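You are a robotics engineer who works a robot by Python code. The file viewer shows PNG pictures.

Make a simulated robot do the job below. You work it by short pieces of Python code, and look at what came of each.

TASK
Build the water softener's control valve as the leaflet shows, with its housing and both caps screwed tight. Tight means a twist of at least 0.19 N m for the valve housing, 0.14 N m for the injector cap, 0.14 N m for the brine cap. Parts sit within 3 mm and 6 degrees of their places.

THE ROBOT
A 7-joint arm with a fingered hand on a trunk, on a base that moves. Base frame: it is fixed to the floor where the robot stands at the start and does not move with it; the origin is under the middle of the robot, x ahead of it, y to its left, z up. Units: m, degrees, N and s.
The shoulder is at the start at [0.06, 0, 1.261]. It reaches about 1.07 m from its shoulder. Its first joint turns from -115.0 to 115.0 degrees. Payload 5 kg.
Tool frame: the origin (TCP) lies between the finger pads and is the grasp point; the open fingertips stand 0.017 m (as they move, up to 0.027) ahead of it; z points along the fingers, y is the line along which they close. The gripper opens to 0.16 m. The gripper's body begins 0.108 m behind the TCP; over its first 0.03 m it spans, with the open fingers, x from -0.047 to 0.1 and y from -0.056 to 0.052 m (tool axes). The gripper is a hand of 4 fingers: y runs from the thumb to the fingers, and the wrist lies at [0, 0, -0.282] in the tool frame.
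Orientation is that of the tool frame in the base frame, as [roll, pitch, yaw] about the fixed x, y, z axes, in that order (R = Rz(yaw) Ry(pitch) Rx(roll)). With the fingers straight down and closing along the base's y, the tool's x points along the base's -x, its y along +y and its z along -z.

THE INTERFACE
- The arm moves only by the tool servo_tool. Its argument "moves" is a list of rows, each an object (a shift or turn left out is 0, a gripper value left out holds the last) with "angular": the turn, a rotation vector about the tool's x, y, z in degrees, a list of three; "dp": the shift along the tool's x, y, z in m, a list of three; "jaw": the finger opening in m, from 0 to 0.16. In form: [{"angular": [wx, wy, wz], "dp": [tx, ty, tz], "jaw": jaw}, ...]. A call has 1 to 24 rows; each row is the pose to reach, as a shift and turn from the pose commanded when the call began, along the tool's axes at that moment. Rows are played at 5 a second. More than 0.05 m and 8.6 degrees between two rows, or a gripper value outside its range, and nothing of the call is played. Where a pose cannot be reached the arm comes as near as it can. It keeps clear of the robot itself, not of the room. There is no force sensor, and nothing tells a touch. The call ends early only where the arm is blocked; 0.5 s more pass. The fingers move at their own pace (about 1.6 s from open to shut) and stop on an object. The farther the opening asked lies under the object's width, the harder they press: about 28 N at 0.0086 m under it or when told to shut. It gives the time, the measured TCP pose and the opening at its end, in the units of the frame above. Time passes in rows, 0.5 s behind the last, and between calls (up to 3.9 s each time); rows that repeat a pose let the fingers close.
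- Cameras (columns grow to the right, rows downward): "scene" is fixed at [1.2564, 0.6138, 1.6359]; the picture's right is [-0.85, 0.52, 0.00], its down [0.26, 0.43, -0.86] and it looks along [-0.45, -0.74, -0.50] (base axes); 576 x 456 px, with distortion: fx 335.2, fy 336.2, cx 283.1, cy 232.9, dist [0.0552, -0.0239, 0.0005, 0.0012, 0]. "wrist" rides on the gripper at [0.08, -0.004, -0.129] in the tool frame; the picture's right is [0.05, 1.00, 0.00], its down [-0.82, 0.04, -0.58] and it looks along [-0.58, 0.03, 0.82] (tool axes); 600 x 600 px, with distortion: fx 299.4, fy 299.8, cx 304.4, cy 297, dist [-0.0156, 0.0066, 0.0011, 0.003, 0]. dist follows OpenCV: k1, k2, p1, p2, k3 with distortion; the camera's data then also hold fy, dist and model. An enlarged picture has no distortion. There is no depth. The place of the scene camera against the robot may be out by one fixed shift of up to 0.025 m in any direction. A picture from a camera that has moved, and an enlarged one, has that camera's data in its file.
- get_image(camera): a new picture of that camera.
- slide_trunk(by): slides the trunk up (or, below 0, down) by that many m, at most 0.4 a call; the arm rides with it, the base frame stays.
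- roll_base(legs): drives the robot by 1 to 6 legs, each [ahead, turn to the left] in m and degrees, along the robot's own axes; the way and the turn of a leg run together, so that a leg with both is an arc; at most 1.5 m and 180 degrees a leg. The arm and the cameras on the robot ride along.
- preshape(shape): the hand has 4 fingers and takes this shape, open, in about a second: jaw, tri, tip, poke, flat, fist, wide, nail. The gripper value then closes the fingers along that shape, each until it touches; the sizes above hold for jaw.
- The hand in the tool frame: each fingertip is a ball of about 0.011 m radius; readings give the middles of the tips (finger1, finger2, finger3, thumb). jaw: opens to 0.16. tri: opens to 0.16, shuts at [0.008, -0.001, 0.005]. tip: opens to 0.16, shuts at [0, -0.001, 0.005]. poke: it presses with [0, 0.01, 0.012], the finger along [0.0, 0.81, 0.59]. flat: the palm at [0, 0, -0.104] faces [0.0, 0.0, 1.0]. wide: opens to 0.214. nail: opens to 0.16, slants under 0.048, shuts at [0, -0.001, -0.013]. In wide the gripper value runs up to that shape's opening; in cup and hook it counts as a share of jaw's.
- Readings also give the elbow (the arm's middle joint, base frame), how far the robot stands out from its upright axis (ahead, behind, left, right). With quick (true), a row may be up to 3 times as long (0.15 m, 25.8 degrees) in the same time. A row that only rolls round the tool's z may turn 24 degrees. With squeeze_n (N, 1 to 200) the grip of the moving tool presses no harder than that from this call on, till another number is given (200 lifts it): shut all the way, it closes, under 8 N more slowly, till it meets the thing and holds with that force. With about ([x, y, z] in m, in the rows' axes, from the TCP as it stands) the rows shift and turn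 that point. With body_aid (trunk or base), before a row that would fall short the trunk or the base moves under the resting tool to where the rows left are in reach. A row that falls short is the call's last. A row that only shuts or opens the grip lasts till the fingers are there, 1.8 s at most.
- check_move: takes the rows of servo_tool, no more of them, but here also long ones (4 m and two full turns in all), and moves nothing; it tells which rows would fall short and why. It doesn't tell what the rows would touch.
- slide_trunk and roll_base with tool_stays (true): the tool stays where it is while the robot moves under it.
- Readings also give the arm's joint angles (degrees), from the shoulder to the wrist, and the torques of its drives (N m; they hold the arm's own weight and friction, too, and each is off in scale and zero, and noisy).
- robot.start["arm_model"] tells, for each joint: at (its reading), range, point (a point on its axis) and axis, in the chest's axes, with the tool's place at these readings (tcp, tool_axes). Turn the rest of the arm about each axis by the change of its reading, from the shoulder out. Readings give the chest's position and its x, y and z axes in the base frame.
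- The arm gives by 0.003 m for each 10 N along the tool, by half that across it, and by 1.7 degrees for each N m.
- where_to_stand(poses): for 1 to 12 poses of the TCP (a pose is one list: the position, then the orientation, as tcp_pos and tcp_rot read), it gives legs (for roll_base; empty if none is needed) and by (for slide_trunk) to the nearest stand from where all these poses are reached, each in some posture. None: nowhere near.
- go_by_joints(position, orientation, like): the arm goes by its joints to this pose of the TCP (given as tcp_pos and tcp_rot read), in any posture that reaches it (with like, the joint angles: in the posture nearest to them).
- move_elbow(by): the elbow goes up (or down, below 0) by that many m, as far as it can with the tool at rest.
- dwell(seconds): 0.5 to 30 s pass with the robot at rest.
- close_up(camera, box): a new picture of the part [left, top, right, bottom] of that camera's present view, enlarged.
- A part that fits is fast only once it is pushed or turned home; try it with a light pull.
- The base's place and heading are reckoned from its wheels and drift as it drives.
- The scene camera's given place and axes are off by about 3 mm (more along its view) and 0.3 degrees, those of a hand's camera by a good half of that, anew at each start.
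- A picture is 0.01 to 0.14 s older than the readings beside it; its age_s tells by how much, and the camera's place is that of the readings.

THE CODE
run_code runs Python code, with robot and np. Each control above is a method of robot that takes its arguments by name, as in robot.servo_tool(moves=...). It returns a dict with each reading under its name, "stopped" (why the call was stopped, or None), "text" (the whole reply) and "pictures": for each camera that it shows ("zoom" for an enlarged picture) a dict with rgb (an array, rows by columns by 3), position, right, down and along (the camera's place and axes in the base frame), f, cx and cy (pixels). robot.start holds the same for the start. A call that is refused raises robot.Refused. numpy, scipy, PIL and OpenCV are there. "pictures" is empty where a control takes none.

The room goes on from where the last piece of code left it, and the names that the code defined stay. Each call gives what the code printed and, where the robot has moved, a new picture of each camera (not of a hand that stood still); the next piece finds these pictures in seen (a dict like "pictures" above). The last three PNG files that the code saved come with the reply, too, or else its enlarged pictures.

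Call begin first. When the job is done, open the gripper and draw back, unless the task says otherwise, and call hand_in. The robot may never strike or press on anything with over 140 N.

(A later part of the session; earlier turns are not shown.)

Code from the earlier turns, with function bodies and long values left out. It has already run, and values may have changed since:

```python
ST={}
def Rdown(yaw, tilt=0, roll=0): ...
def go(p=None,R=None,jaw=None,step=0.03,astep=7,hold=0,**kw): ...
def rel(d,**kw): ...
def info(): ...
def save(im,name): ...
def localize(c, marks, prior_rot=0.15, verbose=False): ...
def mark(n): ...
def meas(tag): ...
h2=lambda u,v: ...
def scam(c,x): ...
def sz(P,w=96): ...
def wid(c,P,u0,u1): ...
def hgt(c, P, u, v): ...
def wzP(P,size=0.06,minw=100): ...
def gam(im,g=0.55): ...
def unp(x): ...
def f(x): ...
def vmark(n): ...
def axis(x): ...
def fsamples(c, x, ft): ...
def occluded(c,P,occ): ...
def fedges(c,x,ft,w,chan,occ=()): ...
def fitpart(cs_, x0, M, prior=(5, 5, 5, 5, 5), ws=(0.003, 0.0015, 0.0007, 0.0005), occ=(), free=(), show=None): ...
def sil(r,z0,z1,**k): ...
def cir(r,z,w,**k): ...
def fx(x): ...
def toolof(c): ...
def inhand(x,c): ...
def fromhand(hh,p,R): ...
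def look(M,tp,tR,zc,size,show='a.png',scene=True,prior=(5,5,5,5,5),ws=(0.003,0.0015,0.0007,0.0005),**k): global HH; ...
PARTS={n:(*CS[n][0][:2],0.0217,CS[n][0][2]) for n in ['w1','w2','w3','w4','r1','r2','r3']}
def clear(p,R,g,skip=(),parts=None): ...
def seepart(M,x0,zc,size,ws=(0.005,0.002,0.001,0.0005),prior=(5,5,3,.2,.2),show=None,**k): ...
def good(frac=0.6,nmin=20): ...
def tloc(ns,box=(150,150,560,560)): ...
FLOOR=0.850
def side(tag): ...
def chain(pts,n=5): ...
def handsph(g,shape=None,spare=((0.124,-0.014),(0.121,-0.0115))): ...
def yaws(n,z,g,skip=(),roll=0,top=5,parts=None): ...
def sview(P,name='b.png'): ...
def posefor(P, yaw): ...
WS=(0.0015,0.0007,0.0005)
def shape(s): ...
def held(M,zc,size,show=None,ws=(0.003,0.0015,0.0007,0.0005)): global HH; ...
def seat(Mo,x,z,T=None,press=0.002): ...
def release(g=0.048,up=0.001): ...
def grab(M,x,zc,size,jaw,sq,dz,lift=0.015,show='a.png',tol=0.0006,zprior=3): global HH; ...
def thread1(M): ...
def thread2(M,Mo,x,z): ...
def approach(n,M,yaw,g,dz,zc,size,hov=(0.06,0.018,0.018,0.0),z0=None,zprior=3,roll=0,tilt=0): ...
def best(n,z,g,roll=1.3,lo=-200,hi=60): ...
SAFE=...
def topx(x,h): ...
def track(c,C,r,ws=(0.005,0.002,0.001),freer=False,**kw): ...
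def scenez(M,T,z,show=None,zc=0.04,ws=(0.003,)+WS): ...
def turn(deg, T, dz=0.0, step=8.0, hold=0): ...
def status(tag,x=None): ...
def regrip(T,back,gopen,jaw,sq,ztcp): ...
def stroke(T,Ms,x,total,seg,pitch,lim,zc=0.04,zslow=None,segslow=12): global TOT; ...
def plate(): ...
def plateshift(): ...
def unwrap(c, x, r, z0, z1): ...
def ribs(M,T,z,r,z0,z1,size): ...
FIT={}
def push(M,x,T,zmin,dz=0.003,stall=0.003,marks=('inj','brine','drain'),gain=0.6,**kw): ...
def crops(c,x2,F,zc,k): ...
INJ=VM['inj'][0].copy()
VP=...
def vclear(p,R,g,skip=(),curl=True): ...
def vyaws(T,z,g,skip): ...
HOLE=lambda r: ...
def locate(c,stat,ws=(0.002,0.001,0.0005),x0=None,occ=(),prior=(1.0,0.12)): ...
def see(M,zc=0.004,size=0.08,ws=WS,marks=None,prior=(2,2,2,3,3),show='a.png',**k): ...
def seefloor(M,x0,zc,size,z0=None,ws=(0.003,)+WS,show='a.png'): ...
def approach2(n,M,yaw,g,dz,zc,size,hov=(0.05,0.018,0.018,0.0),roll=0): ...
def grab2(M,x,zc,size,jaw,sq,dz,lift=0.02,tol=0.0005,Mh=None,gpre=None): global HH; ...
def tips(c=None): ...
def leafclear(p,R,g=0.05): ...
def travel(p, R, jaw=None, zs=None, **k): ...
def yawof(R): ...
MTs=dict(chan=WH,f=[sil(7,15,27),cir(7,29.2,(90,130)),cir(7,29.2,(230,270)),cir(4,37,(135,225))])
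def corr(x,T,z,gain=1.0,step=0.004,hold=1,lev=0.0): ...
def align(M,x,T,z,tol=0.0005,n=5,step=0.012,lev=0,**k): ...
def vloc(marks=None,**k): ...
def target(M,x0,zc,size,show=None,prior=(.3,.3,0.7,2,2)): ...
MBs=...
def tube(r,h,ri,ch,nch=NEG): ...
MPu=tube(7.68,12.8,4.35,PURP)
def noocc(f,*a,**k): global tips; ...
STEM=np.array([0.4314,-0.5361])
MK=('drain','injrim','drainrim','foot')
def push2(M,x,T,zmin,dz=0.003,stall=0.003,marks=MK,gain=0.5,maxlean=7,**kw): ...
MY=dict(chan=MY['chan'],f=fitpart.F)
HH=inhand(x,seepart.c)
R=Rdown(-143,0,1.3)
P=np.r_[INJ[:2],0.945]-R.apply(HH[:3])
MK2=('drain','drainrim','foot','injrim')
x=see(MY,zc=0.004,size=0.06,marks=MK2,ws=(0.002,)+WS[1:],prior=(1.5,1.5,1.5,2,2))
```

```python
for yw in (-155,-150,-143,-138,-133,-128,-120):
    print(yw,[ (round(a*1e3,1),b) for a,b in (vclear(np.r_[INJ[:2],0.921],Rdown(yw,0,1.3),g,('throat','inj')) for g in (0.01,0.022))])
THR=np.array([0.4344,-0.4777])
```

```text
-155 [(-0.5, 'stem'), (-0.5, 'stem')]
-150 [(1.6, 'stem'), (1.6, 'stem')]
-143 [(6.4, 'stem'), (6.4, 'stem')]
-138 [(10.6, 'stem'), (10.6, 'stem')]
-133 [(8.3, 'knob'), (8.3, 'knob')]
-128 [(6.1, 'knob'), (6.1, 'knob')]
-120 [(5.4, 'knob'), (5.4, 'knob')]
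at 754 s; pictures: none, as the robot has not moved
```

```python
turn(-6,x[:2])
x=see(MY,zc=0.004,size=0.06,marks=MK2,prior=(1,1,1,1.5,1.5))
x=align(MY,x,THR,0.9335,tol=0.0006,n=5,step=0.006,zc=0.004,size=0.06,marks=MK2,prior=(1,1,1,1.5,1.5))
```

```text
part (431.3,-479.5,943.3) lean (0.6,-1.7) w0:15/18 w1:26/26 w2:24/24 s0:15/19 s1:19/19 | hand [ 0.1 -1.8  0.9]
    arm [-2.4 -1.8 -1. ] read [-0.8 -1.1 -0.2] {'drain': [72, 72], 'drainrim': [26, 33], 'foot': [12, 17], 'injrim': [8, 19]} tq [-26.56, -9.13] gap 0.01
part (435.4,-476.6,933.6) lean (0.8,-1.5) w0:4/19 w1:26/26 w2:24/24 s0:15/18 s1:20/20 | hand [-0.1 -1.8  1.1]
    arm [-0.3 -0.  -0.7] read [-0.2  0.7  0.1] {'drain': [72, 72], 'drainrim': [24, 33], 'foot': [10, 18], 'injrim': [7, 17]} tq [-26.66, -9.15] gap 0.01
part (434.9,-477.4,933.7) lean (0.9,-1.3) w0:12/18 w1:26/26 w2:24/24 s0:15/19 s1:20/20 | hand [ 0.1 -1.8  0.8]
    arm [-0.2 -0.1 -0.8] read [-1.4 -0.8 -1.3] {'drain': [72, 72], 'drainrim': [25, 33], 'foot': [12, 18], 'injrim': [8, 19]} tq [-27.09, -8.85] gap 0.01
at 756 s; pictures: scene, wrist, a.png
```

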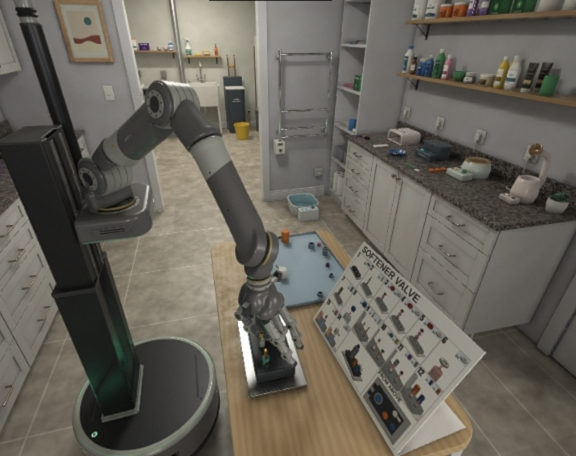

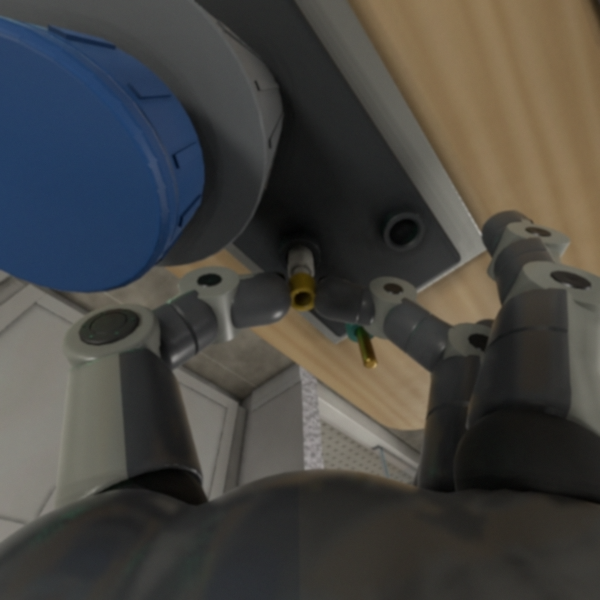

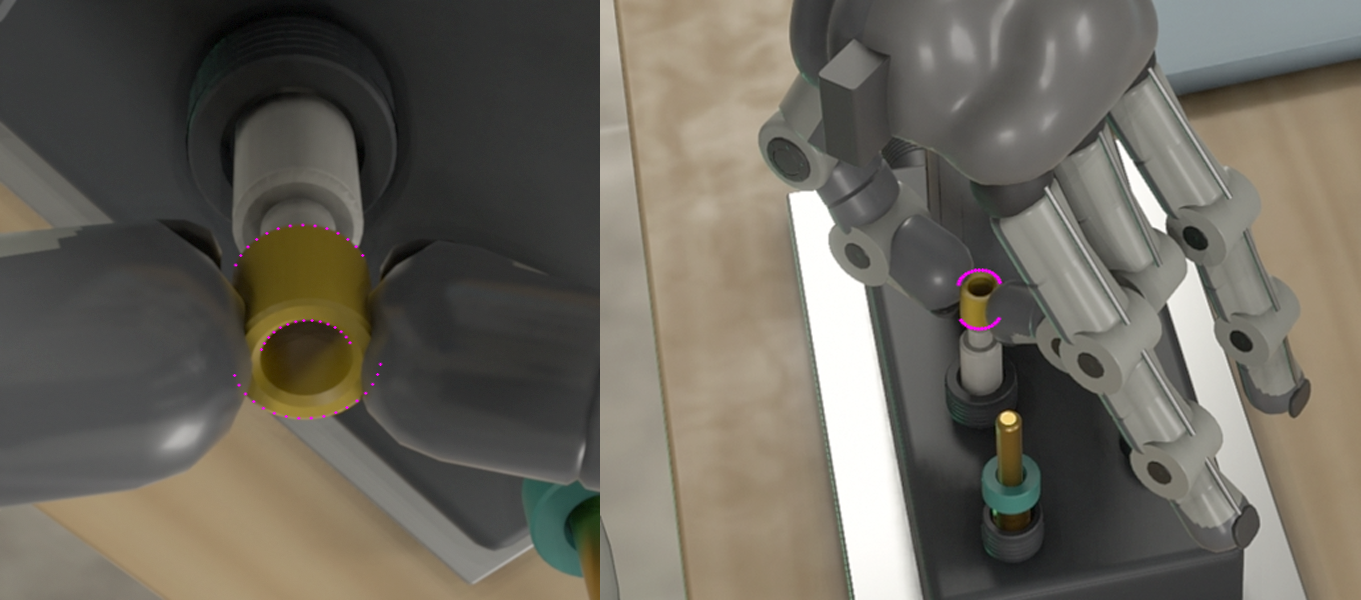

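```python
x=push2(MY,x,THR,0.9205,dz=0.0028,stall=0.002,marks=MK2,gain=0.5,maxlean=6,zc=0.004,size=0.06,prior=(1,1,1,1.5,1.5))
```

```text
part (434.4,-478.7,931.6) lean (0.8,-1.2) w0:15/18 w1:25/26 w2:24/24 s0:15/19 s1:19/19 | hand [ 0.1 -1.8  0.7]
    arm [-0.5 -1.3 -0.2] read [-1.  -1.8 -0. ] {'drain': [72, 72], 'drainrim': [24, 33], 'foot': [11, 18], 'injrim': [8, 21]} tq [-27.42, -8.86] gap 0.01
part (434.5,-478.2,929.1) lean (0.8,-1.5) w0:9/18 w1:26/26 w2:24/24 s0:15/18 s1:19/19 | hand [ 0.1 -1.8  0.9]
    arm [-0.3 -1.3  0.3] read [ 0.2 -0.5  0.6] {'drain': [72, 72], 'drainrim': [26, 33], 'foot': [10, 17], 'injrim': [7, 11]} tq [-27.39, -8.57] gap 0.01
part (434.8,-477.1,926.0) lean (0.8,-1.5) w0:2/18 w1:26/26 w2:23/24 s0:15/18 s1:19/19 | hand [ 0.1 -1.8  0.9]
    arm [ 0.  -0.5 -0. ] read [ 0.8 -1.1  0.3] {'drain': [72, 72], 'drainrim': [21, 33], 'foot': [12, 17], 'injrim': [7, 13]} tq [-27.32, -8.87] gap 0.01
part (434.8,-477.2,923.4) lean (0.7,-1.5) w0:1/18 w1:27/27 w2:23/24 s0:15/18 s1:19/19 | hand [-0.  -1.8  1.1]
    arm [ 0.3 -0.2  0.4] read [-0.1 -0.8  0.9] {'drain': [72, 72], 'drainrim': [26, 33], 'foot': [10, 17], 'injrim': [8, 13]} tq [-27.16, -8.92] gap 0.01
part (434.9,-477.5,922.4) lean (0.7,-0.8) w0:3/20 w1:26/26 w2:23/24 s0:16/20 s1:19/19 | hand [-0.1 -1.8  0.5]
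    arm [ 0.6 -0.2  1.6] read [ 2.3 -0.1  1. ] {'drain': [72, 72], 'drainrim': [24, 33], 'foot': [10, 18], 'injrim': [6, 11]} tq [-26.16, -8.02] gap 0.0105
asked z 919.7
at 759 s; pictures: scene, wrist, a.png
```

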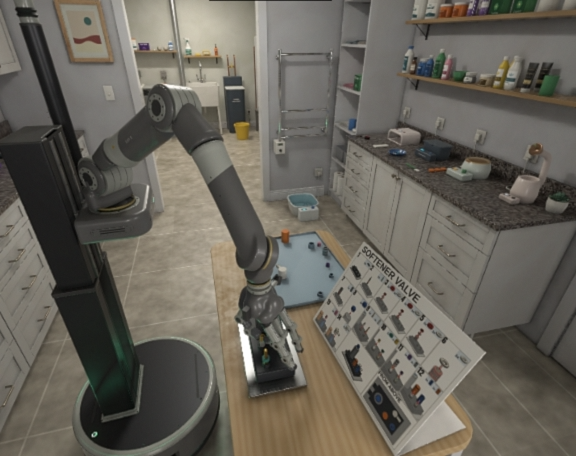

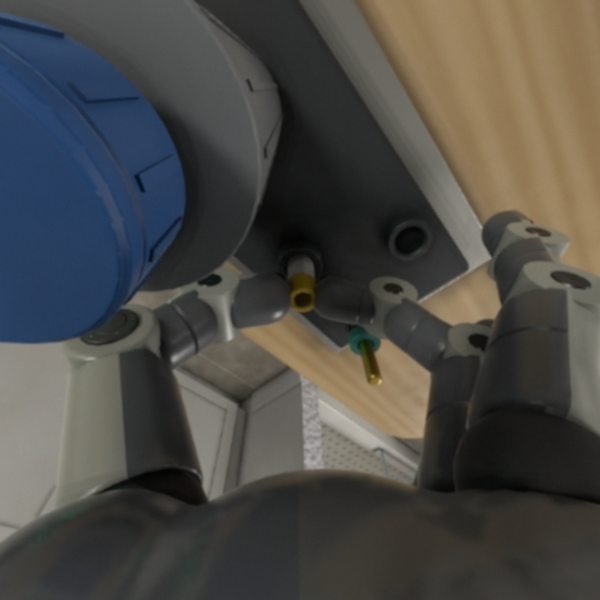

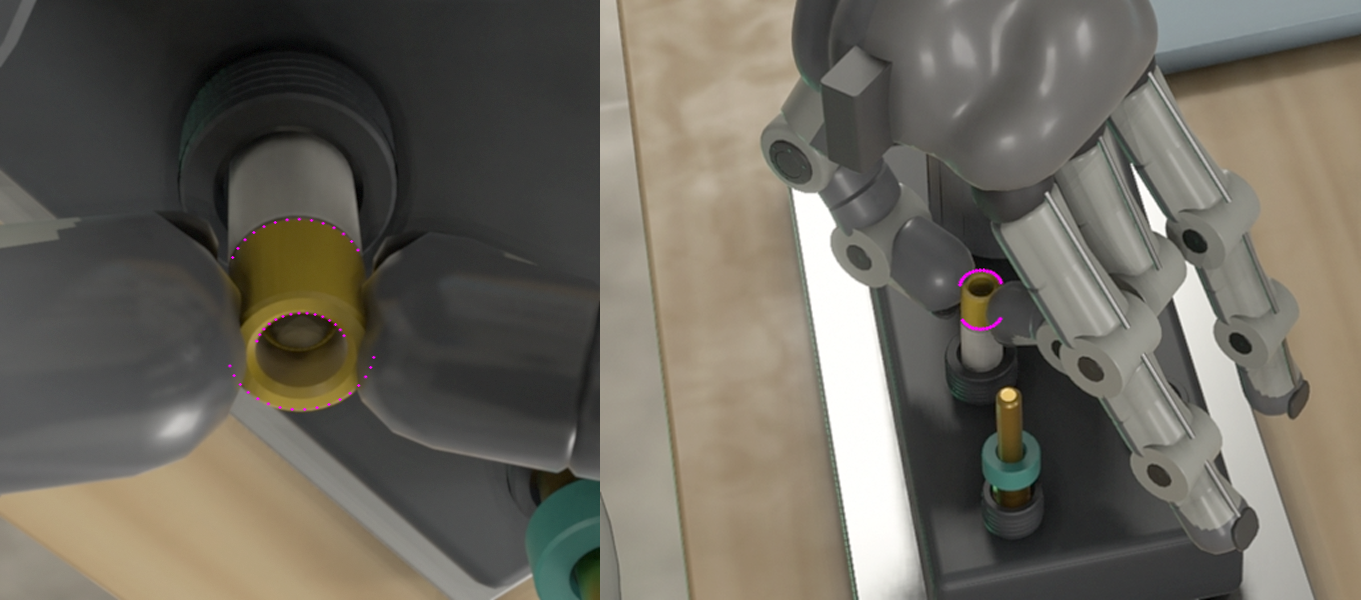

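```python
rel((-0.0003,0,-0.0015));x=see(MY,marks=MK2,zc=0.004,size=0.06,prior=(1,1,1,1.5,1.5),show=None)
rel((0,0,0.002));go(jaw=0.026,hold=2);rel((0,0,0.03),step=0.008)
vloc(MK2)
xy=target(MY,np.r_[THR,0.9224,0,0],0.004,0.06,show='a.png',prior=(1,1,2,2,2))
VP['throat']=(THR[0],THR[1],0.0072,0.9365)
```

```text
part (434.7,-477.7,922.5) lean (0.2,-1.1) w0:4/20 w1:26/26 w2:24/24 s0:17/24 s1:18/18 | hand [ 0.1 -1.7 -0.8]
    arm [ 0.6 -0.4  1.9] read [1.3 0.1 3. ] {'drain': [72, 72], 'drainrim': [22, 32], 'foot': [10, 17], 'injrim': [6, 13]} tq [-24.09, -7.71] gap 0.0107
target (434.5,-477.5,922.4) lean (0.1,-0.7) w0:6/33 w1:27/27 w2:29/29 s0:33/33 s1:27/27
at 763 s; pictures: scene, wrist, a.png
```

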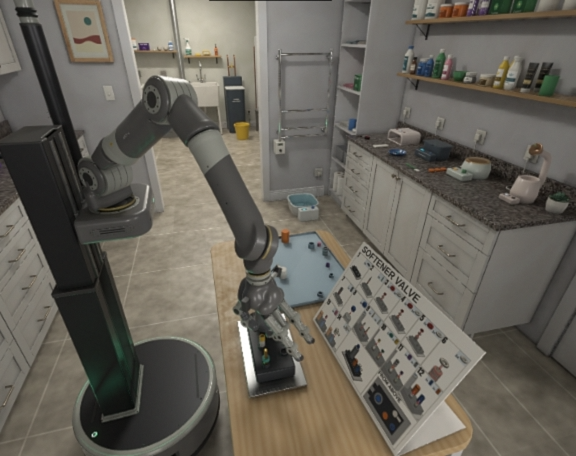

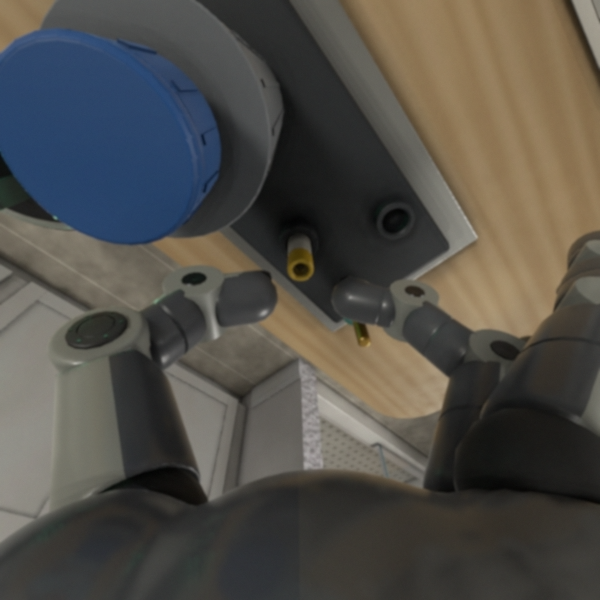

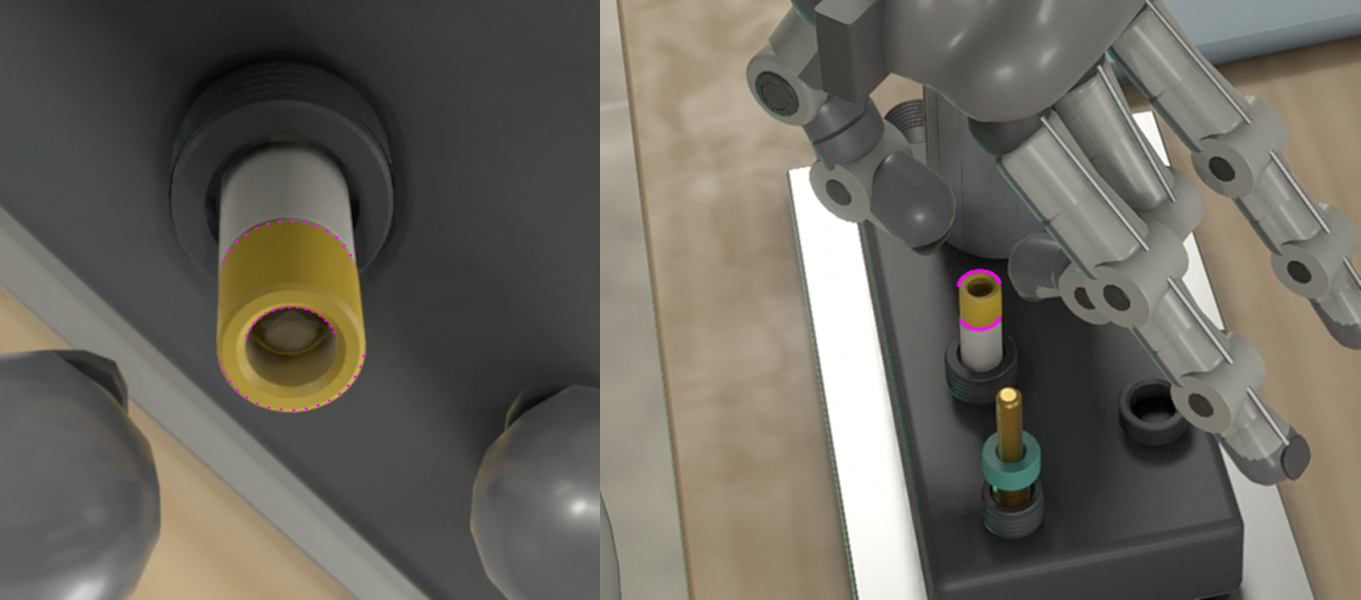

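```python
R=Rdown(-154,0,1.3);K=np.r_[np.array(PARTS['purple'][:2])+[-0.0008,-0.0005],FLOOR]
travel(K+[0,0,0.05],R,jaw=0.024)
x=seefloor(MPu,K-(ST['p']-ST['cp'])*0.8,0.007,0.06);print(fx(x),fitpart.q)
go(K+(x[:3]-K)*[0.5,0.5,0]+[0,0,0.022],step=0.009)
x=seefloor(MPu,K-(ST['p']-ST['cp'])*0.8,0.007,0.05);print(fx(x),fitpart.q)
x=seepart(MPu,x,0.007,0.05,ws=(0.0015,0.001,0.0007,0.0005),prior=(5,5,0.02,.05,.05),show='a.png',free=[((0,1),'r'),((0,2),'z'),(2,'r')])
print(fx(x),fitpart.q,fitpart.y[5:]);info()
```

```text
(777.3,-119.7,850.9) lean (-0.0,-0.0) w0:0/33 w1:0/22 w2:29/29
(776.7,-121.1,849.8) lean (0.0,-0.0) w0:0/32 w1:0/15 w2:29/29
(776.8,-121.1,849.8) lean (0.0,0.0) w0:33/33 w1:20/20 w2:29/29 [0.43299955 0.54933294 0.12710271]
t 770.3 p [ 0.77592219 -0.12238561  0.8729    ] err mm [-0.6 -1.9  0.9] rot err [0.  0.  0.1] gap 0.0249 q [2.1, 72.1, -15.5, 54.1, -0.7, 64.3, 29.7]
at 770 s; pictures: scene, wrist, a.png
```

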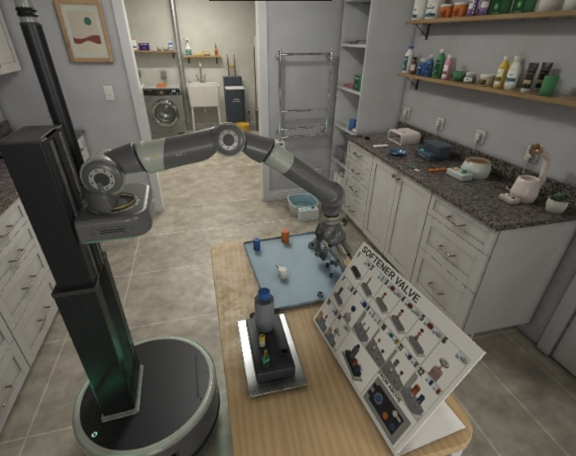

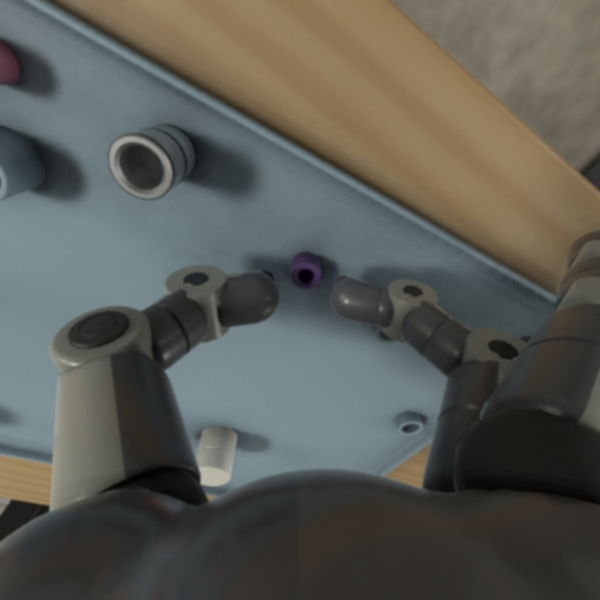

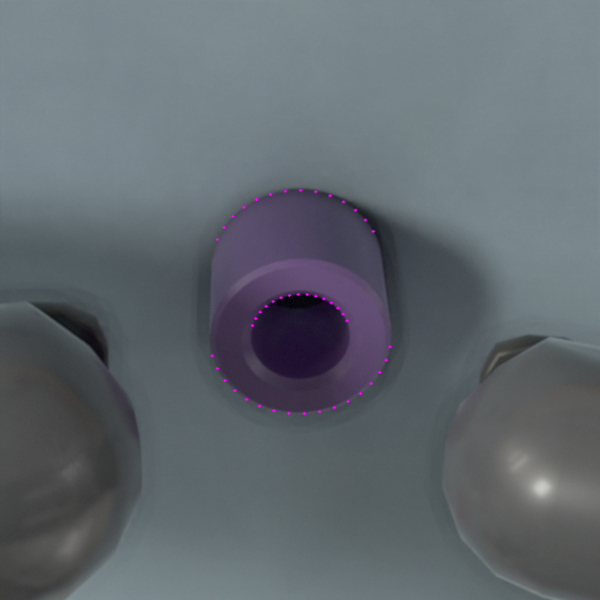

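```python
MPu=dict(chan=MPu['chan'],f=fitpart.F)
for i in (0,1): MPu['f'][i]['r']=0.00805
K=np.r_[0.7764,-0.1217,FLOOR]
go(K+[0,0,0.008],step=0.007)
x=seefloor(MPu,K-(ST['p']-ST['cp'])*0.8,0.007,0.05);print(fx(x),fitpart.q,'off',((x[:3]-ST['cp'])*1e3).round(1));status('mid')
assert good(0.4) and np.linalg.norm((x[:3]-ST['cp'])[:2])<0.003
x[2]=FLOOR
x=grab2(MPu,x,0.007,0.05,0.004,6,0.0006,lift=0.02,tol=0.0007);status('up')
x=held(MPu,0.007,0.05,show='a.png')
```

```text
(775.8,-119.7,850.5) lean (0.0,-0.0) w0:9/33 w1:15/19 w2:19/29 off [-0.6  2.  -7.5]
mid  tq -32.37 -10.42 j7 -0.19 q7 29.8 err [-1.2 -1.6 -0. ] yaw err 0.1 gap 0.0249 tipx 0.0006 -0.0005
centre off [-0.2  0.1 -0.5] [-30.86, -9.83]
gap 0.0118 [[0.03, 0.108, -0.0024], [0.0004, 0.0136, -0.012], [-0.0299, 0.1142, -0.0059], [0.0005, -0.0211, -0.015]]
closed (773.2,-119.1,848.1) lean (-0.0,-0.0) w0:1/21 w1:1/12 w2:20/26
lifted (773.3,-118.9,868.1) lean (-0.1,-1.1) w0:1/21 w1:20/20 w2:16/26 hand [-1.9 -1.9  2.4] gap 0.0117
up  tq -32.49 -10.42 j7 -0.28 q7 29.9 err [-0.7  0.9 -0.6] yaw err 0.2 gap 0.0117 tipx 0.0004 0.0005
held (774.3,-118.3,870.2) lean (0.8,-0.3) w0:18/21 w1:20/20 w2:14/25 hand [-0.8 -1.9  0.3] gap 0.0117 spare [0.0299, 0.0941, 0.0043]
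at 775 s; pictures: scene, wrist, a.png
```

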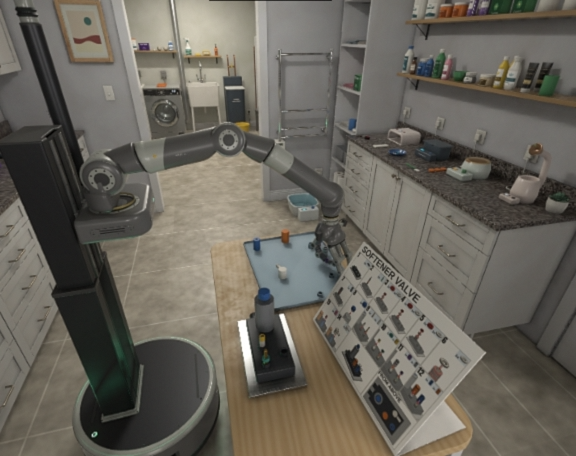

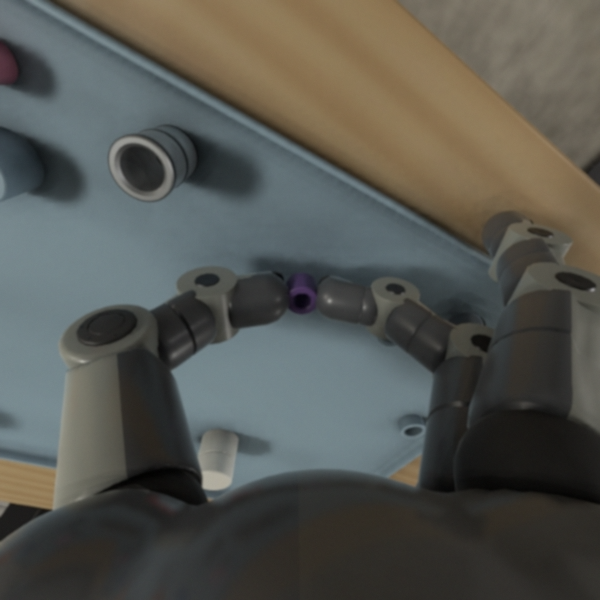

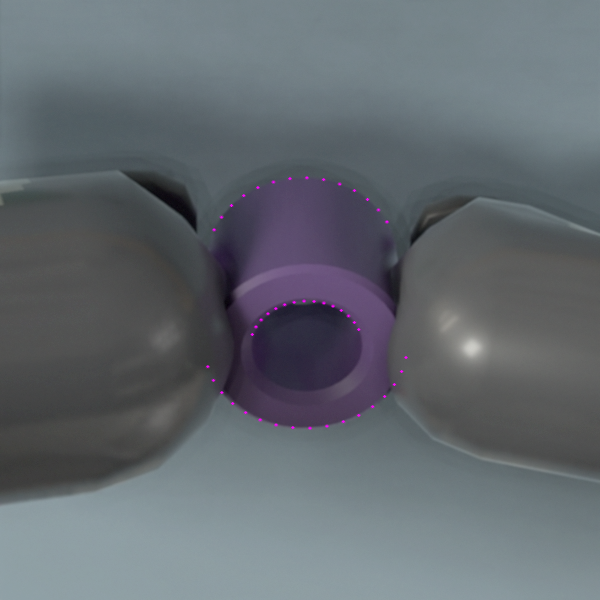

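```python
PARTS.pop('purple')
R=Rdown(-132,0,1.3)
for z in (0.96,0.92): print(vclear(np.r_[STEM[:2],z],R,0.028,('stem','brine','teal')))
P=np.r_[STEM[:2],0.968]-R.apply(HH[:3])
travel(P,R)
x=see(MPu,zc=0.002,size=0.06,marks=MK,ws=(0.002,)+WS[1:],prior=(1.5,1.5,1.5,2,2))
MBs2=dict(chan=MBs['chan'],f=[sil(3.95,40,53,cam='scene'),MBs['f'][1]])
xs=target(MBs2,np.r_[STEM[:2],0.8922,0,0],0.045,0.06,show='b.png',prior=(.2,.2,.3,2,2));print(xs[:3]+axis(xs)*0.055)
```

```text
(0.03987619292377749, 'throat')
(0.023552049426332444, 'body')
part (433.1,-535.9,967.3) lean (1.3,-0.9) w0:19/19 w1:20/25 w2:21/26 s0:19/20 s1:21/23 | hand [-0.3 -2.  -0.3]
    arm [ 1.4 -0.2 -1.3] read [1.9 1.4 0.3] {'drain': [72, 72], 'injrim': [8, 17], 'drainrim': [31, 33], 'foot': [15, 16]} tq [-28.87, -9.57] gap 0.0118
target (431.5,-536.1,892.1) lean (-0.2,0.2) w1:17/29 s0:32/32 s1:23/33
[ 0.43133861 -0.5359268   0.94713182]
at 782 s; pictures: scene, wrist, a.png, b.png
```

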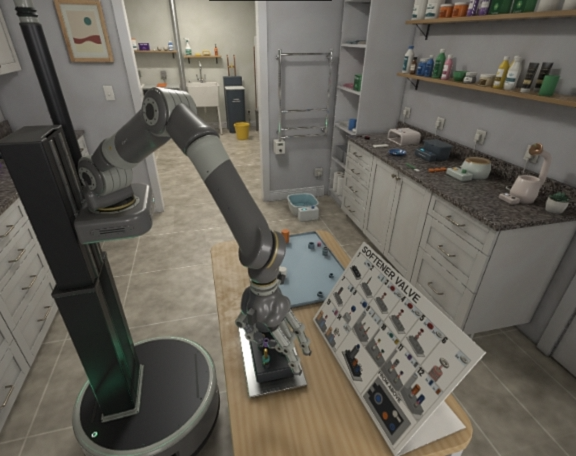

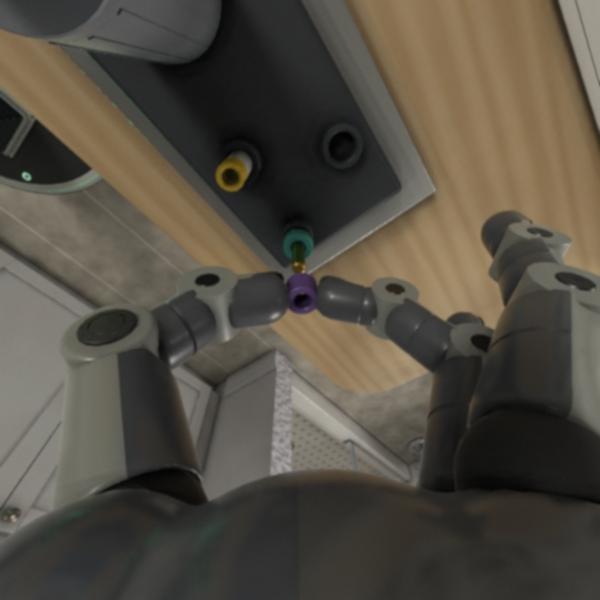

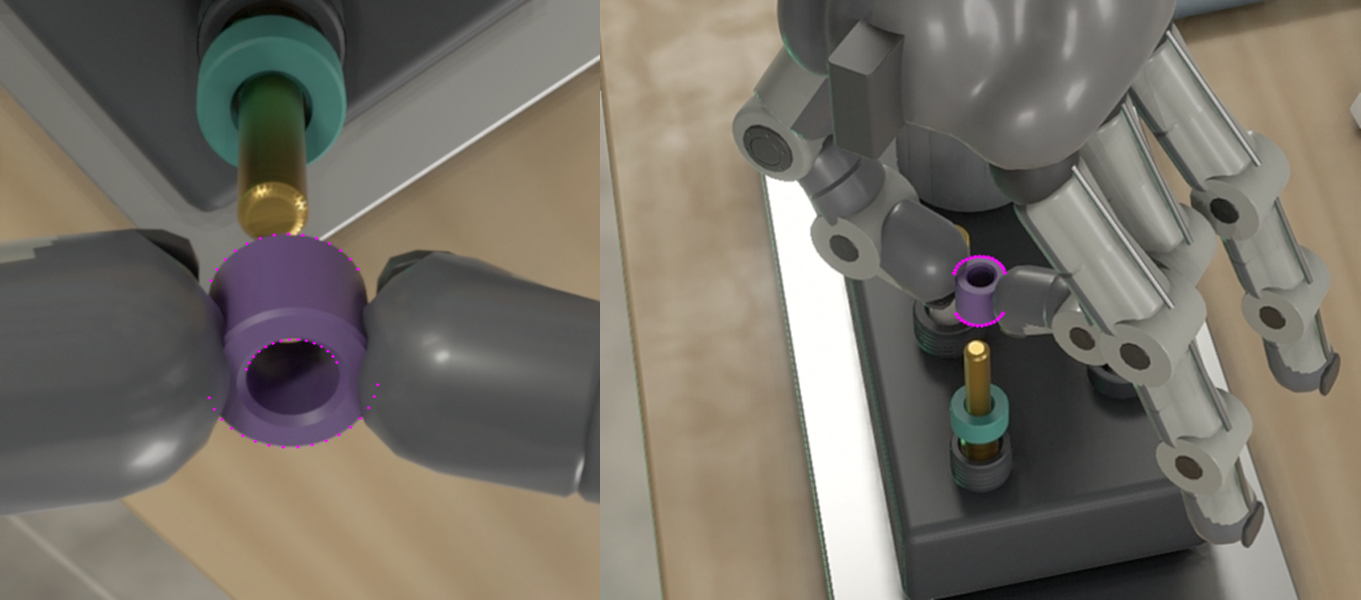

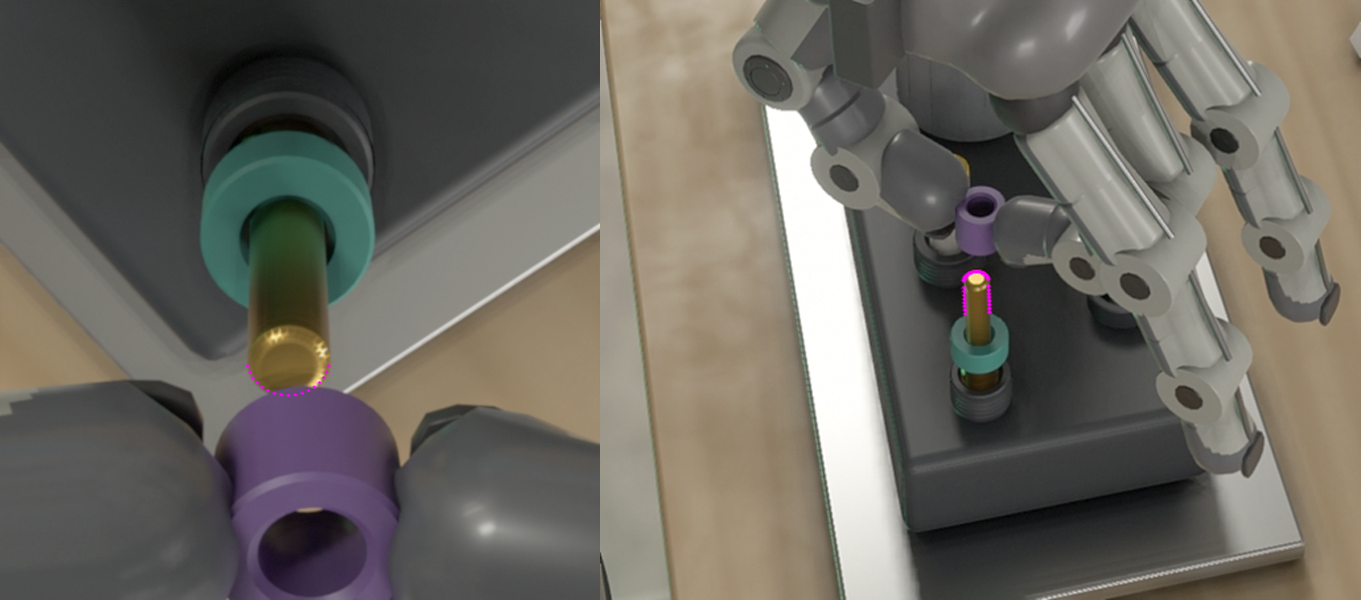

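```python
kw=dict(zc=0.004,size=0.06,marks=MK,prior=(1,1,1,1.5,1.5))
x=align(MPu,x,STEM,0.9515,tol=0.0006,n=6,step=0.007,**kw)
assert np.linalg.norm(x[:2]-STEM)<0.001
x=push2(MPu,x,STEM,0.941,dz=0.003,stall=0.0025,gain=0.5,maxlean=6,**kw)
```

```text
part (430.5,-536.7,950.2) lean (0.7,-0.7) w0:18/20 w1:19/26 w2:21/26 s0:19/20 s1:22/22 | hand [-0.2 -1.8 -0.2]
    arm [-0.1 -0.8 -2.5] read [ 0.2  0.3 -1.7] {'drain': [72, 72], 'injrim': [8, 14], 'drainrim': [27, 33], 'foot': [13, 14]} tq [-28.38, -10.08] gap 0.0118
part (431.1,-536.6,950.8) lean (0.5,-0.6) w0:18/20 w1:17/25 w2:21/26 s0:19/20 s1:21/21 | hand [-0.1 -1.8 -0.3]
    arm [-0.4 -1.3 -3.4] read [ 1.1  0.2 -1.8] {'drain': [72, 72], 'injrim': [7, 17], 'drainrim': [25, 33], 'foot': [14, 14]} tq [-29.01, -9.37] gap 0.0118
part (431.2,-536.3,949.2) lean (0.6,-0.8) w0:18/20 w1:18/26 w2:21/26 s0:19/20 s1:22/22 | hand [-0.3 -1.8 -0.1]
    arm [-0.3 -1.1 -1.8] read [ 0.3 -1.  -1.5] {'drain': [72, 72], 'injrim': [9, 16], 'drainrim': [27, 33], 'foot': [13, 14]} tq [-29.18, -9.82] gap 0.0118
part (430.9,-536.4,945.8) lean (0.7,-1.2) w0:19/20 w1:21/25 w2:23/26 s0:19/20 s1:21/22 | hand [-0.3 -1.9  0. ]
    arm [-0.7 -1.3 -2.1] read [-0.4 -0.2 -0.9] {'drain': [72, 72], 'injrim': [7, 18], 'drainrim': [28, 33], 'foot': [12, 14]} tq [-29.54, -9.38] gap 0.0118
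part (431.0,-535.7,943.9) lean (1.0,-0.8) w0:19/19 w1:23/25 w2:26/26 s0:19/20 s1:22/22 | hand [-0.4 -1.9 -0. ]
    arm [-0.7 -0.7 -1. ] read [-1.3  0.5  1.2] {'drain': [72, 72], 'injrim': [10, 20], 'drainrim': [30, 33], 'foot': [13, 14]} tq [-28.35, -9.83] gap 0.0118
part (431.4,-536.4,941.2) lean (1.0,-1.0) w0:18/20 w1:23/25 w2:26/26 s0:19/19 s1:22/22 | hand [-0.3 -1.9 -0.2]
    arm [-0.6 -1.3 -0.8] read [ 0.6 -1.2  0.6] {'drain': [72, 72], 'injrim': [10, 21], 'drainrim': [27, 33], 'foot': [12, 13]} tq [-29.01, -9.59] gap 0.0118
asked z 938.8
at 786 s; pictures: scene, wrist, a.png
```

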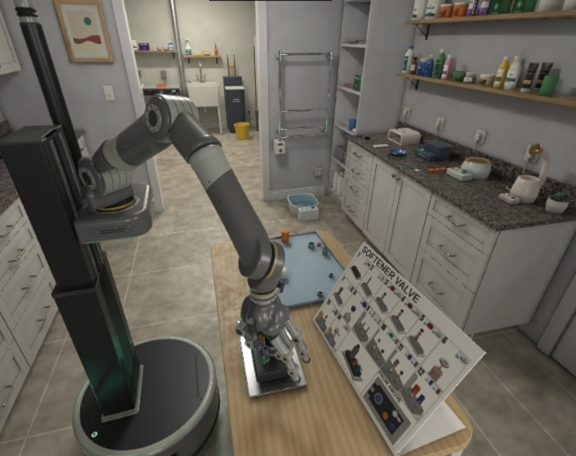

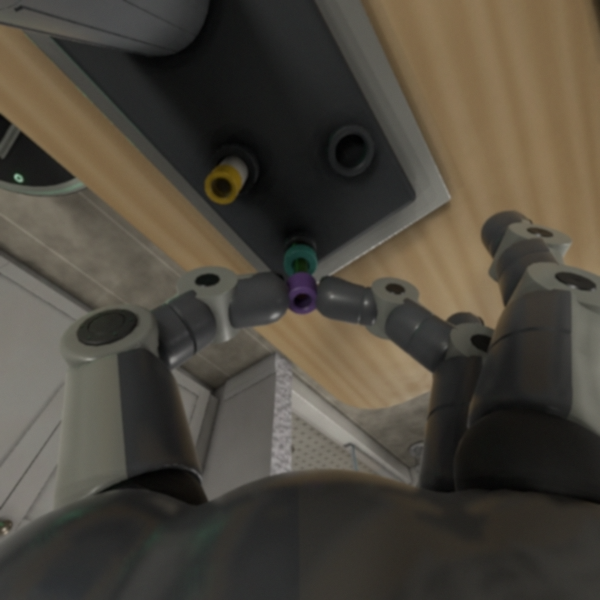

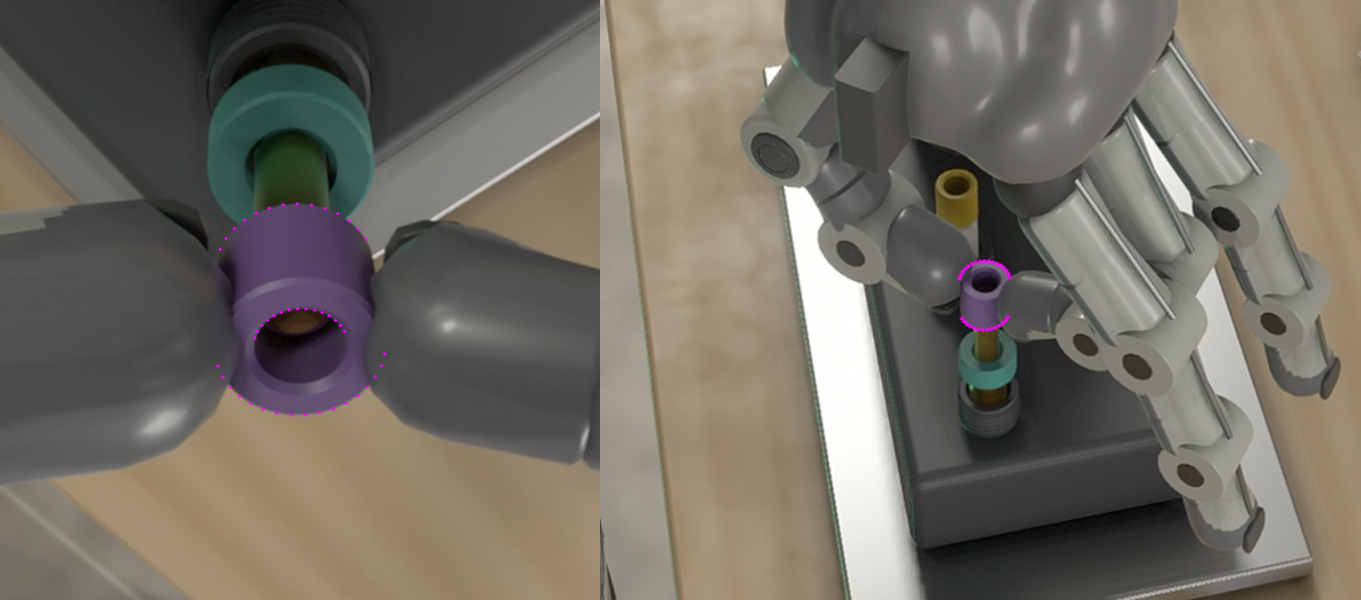

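```python
MPu2=dict(chan=MPu['chan'],f=MPu['f'][:2])
kw=dict(zc=0.004,size=0.06,marks=MK,prior=(1,1,1,1,1))
x=push2(MPu2,x,STEM,0.928,dz=0.0045,stall=0.003,gain=0.5,maxlean=6,**kw)
x=push2(MPu2,x,STEM,0.918,dz=0.003,stall=0.002,gain=0.5,maxlean=6,**kw)
```

```text
part (430.8,-535.5,935.5) lean (1.6,-0.4) w0:19/20 w1:25/25 s0:19/20 s1:22/22 | hand [-0.4 -1.9 -0.1]
    arm [-1.2 -0.5 -1.9] read [-0.8  0.7 -0.9] {'drain': [72, 72], 'injrim': [12, 19], 'drainrim': [27, 33], 'foot': [12, 13]} tq [-29.62, -9.77] gap 0.0118
part (430.9,-537.3,931.7) lean (1.8,-0.2) w0:18/19 w1:26/26 s0:19/19 s1:22/22 | hand [-0.2 -1.9 -0.3]
    arm [-1.5 -2.1 -1.5] read [-0.9 -1.3 -0.1] {'drain': [72, 72], 'injrim': [10, 20], 'drainrim': [27, 33], 'foot': [12, 12]} tq [-28.86, -9.16] gap 0.0118
part (431.4,-535.9,926.0) lean (1.9,-0.9) w0:5/6 w1:25/25 s0:9/10 s1:23/23 | hand [-0.5 -1.9  0.1]
    arm [-1.  -1.1 -2.3] read [-0.  -0.5 -0.8] {'drain': [72, 72], 'injrim': [9, 20], 'drainrim': [30, 33], 'foot': [11, 12]} tq [-29.05, -9.74] gap 0.0118
asked z 927.7
part (431.5,-535.8,923.6) lean (1.8,-1.1) w0:5/6 w1:25/25 s0:12/16 s1:23/23 | hand [-0.4 -1.9 -0. ]
    arm [-0.9 -1.  -1.7] read [-1.1 -0.3 -0.1] {'drain': [72, 72], 'injrim': [8, 19], 'drainrim': [29, 33], 'foot': [11, 12]} tq [-29.5, -9.54] gap 0.0118
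part (431.7,-536.4,921.7) lean (1.7,-1.1) w0:7/8 w1:24/24 s0:10/17 s1:22/22 | hand [-0.6 -1.8 -0.5]
    arm [-0.7 -1.3 -1.2] read [-0.8 -0.8  2.1] {'drain': [72, 72], 'injrim': [11, 21], 'drainrim': [29, 33], 'foot': [11, 12]} tq [-28.52, -8.83] gap 0.0122
part (431.7,-536.5,921.6) lean (1.7,-1.3) w0:6/7 w1:24/24 s0:9/18 s1:23/23 | hand [-0.5 -1.8 -1. ]
    arm [-0.5 -1.5  1.2] read [-0.6 -0.6  2.7] {'drain': [72, 72], 'injrim': [7, 20], 'drainrim': [28, 33], 'foot': [11, 12]} tq [-24.46, -7.5] gap 0.0126
asked z 917.0
at 790 s; pictures: scene, wrist, a.png
```

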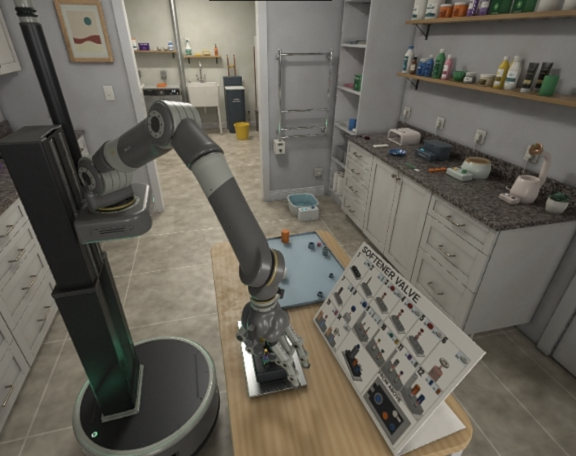

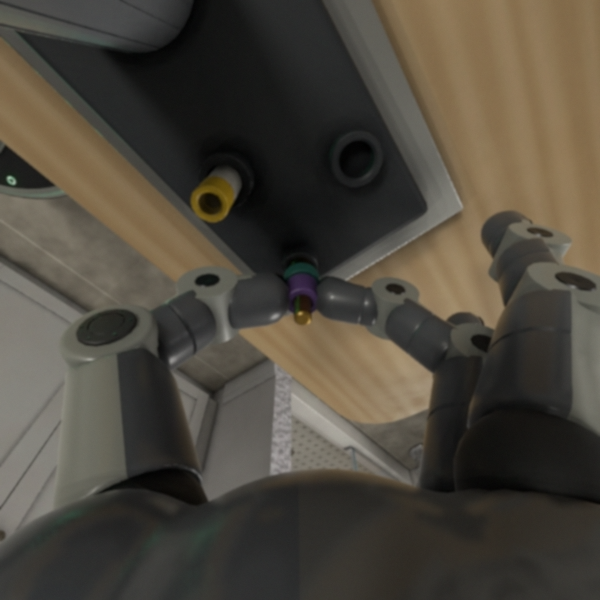

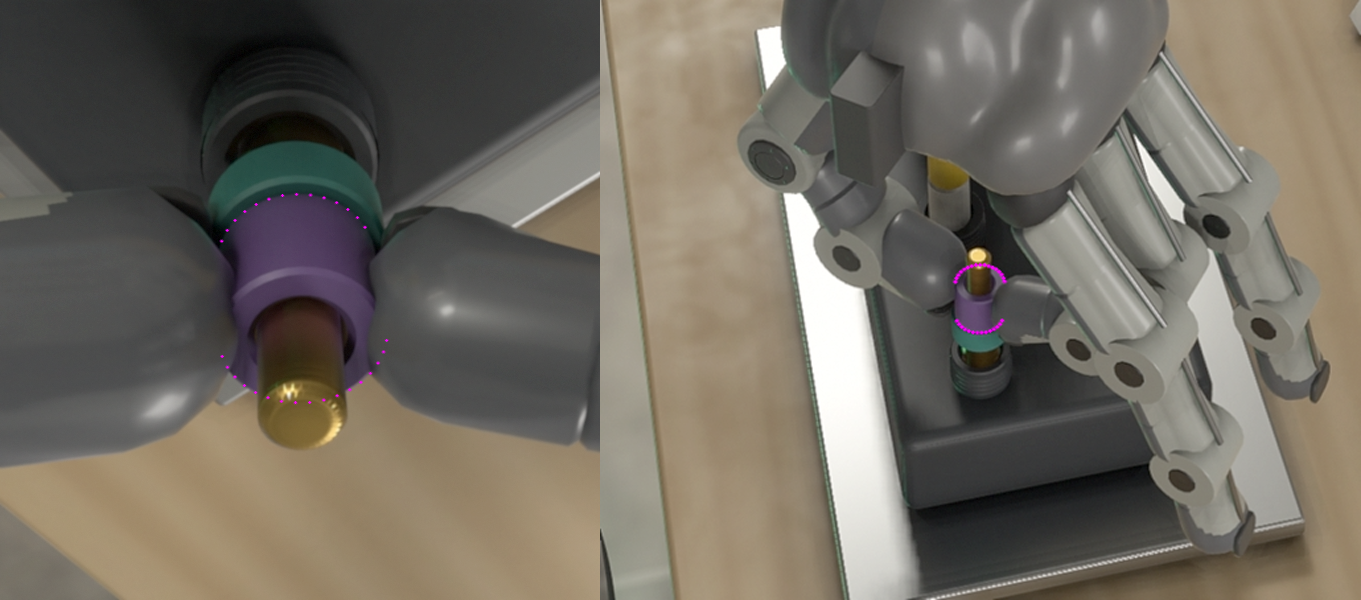

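```python
rel((0,0,0.002));go(jaw=0.030,hold=2);rel((0,0,0.04),step=0.008)
vloc(MK)
xp=target(dict(chan=MPu['chan'],f=[cir(8.05,13.3,(100,145)),cir(8.05,13.3,(215,260)),cir(8.05,0.3,(-65,65))]),np.r_[STEM,0.9215,0,0],0.004,0.06,show='a.png',prior=(1,1,2,2,2))
xs=target(dict(chan=MBs['chan'],f=[sil(3.95,46,53,cam='scene'),MBs['f'][1]]),np.r_[STEM[:2],0.8922,0,0],0.045,0.06,show=None,prior=(.2,.2,2,2,2));print(xs[:3]+axis(xs)*0.055)
VP['teal']=(STEM[0],STEM[1],0.0095,0.936)
print(FIT.keys()); print(FIT.get('screen'))
```

```text
target (431.1,-536.3,921.8) lean (-0.2,-2.8) w0:9/9 w1:10/10 w2:27/27 s0:0/10 s1:9/10 s2:27/27
target (431.4,-536.1,892.1) lean (0.0,-0.4) w1:25/33 s0:16/16 s1:29/33
[ 0.43141796 -0.53645423  0.94714835]
dict_keys(['knob', 'orange', 'yellow', 'teal', 'purple', 'pink', 'screen', 'throat', 'brass', 'elbow'])
(array([ 0.7984174 , -0.03937306,  0.84999997, -0.00009117, -0.0001737 ]), {'chan': None, 'f': [{'k': 'c', 'r': np.float64(0.011810377219932076), 'z': np.float64(0.027798849653047422), 'w': 'far'}, {'k': 'c', 'r': np.float64(0.011810377219932076), 'z': np.float64(-0.00020293706778449458), 'w': (-55, 55)}, {'k': 'sil', 'r': np.float64(0.010900549051221111), 'z0': 0.002, 'z1': 0.03}, {'k': 'c', 'r': np.float64(0.00828934461220627), 'z': np.float64(0.0329371844559079), 'w': (-60, 60), 'chan': (-1, -1, -1), 'cam': 'wrist'}]})
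at 793 s; pictures: scene, wrist, a.png
```

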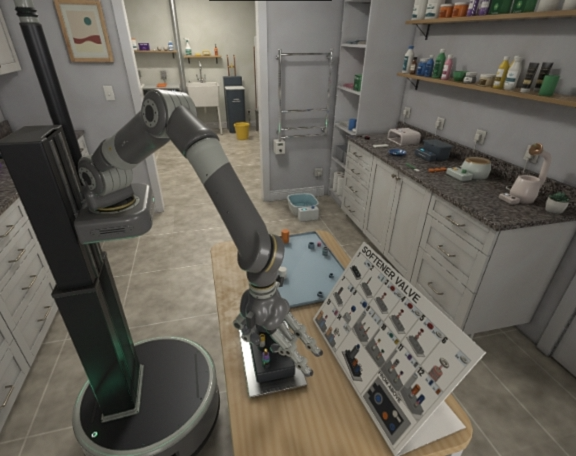

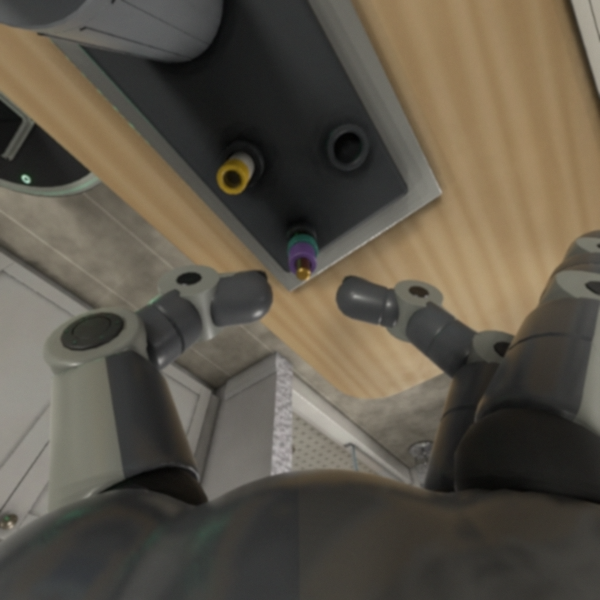

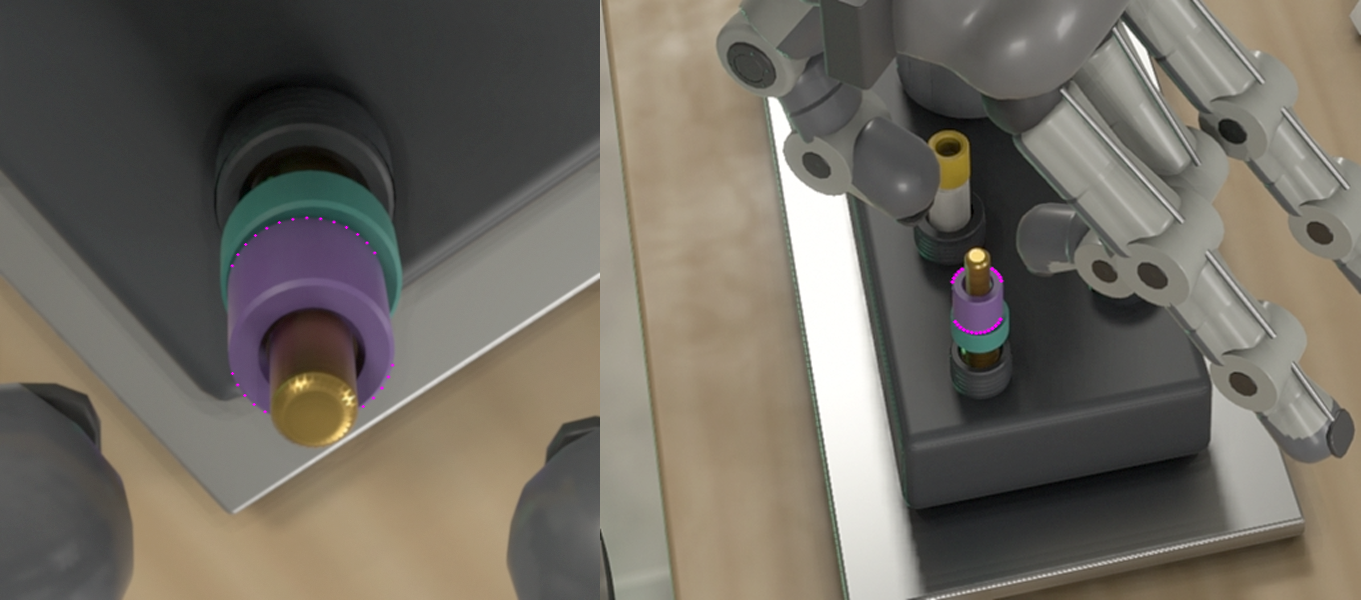

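```python
go(np.r_[ST['cp'][:2],SAFE],step=0.03)
shape('tip');go(jaw=0.036,hold=3)
vyaws(INJ,0.932,0.032,('throat','inj'))
R=Rdown(-172);K=np.r_[0.7978,-0.0400,FLOOR]
print(clear(K+[0,0,0.029],R,0.034,('screen',)))
travel(K+[0,0,0.029+0.045],R,jaw=0.036)
c=wzP(K+[0,0,0.016],0.07);save(gam(c['rgb'],0.75),'b.png')
MS=dict(chan=None,f=[sil(10.9,3,29),cir(10.9,32.5,(110,250),chan=(1,1,1)),cir(10.9,0.3,(-55,55)),cir(8.2,32,(-60,60),chan=(-1,-1,-1),cam='wrist')])
x=seefloor(MS,K-(ST['p']-ST['cp'])*0.8,0.016,0.07);print(fx(x),fitpart.q)
```

```text
('throat', 'inj') 0.932 20:-14 10:-14 0:-14 -10:-15 -20:-15 -30:-15 -40:-14 -50:-14 -60:-14 -70:-6 -80:5 -90:15 -100:17 -110:17 -120:17 -130:18 -140:14 -150:7 -160:3 -170:-4 -180:-13 -190:-17 -200:-17 -210:-17 -220:-10 -230:-1 -240:9 -250:19 -260:28 -270:25 -280:22 -290:19 -300:18 -310:12 -320:2
(0.016398649383821844, 'rim')
(799.1,-38.8,849.7) lean (-0.0,-0.0) w0:18/60 w1:24/29 w2:17/23 w3:0/25
at 805 s; pictures: scene, wrist, b.png, a.png
```

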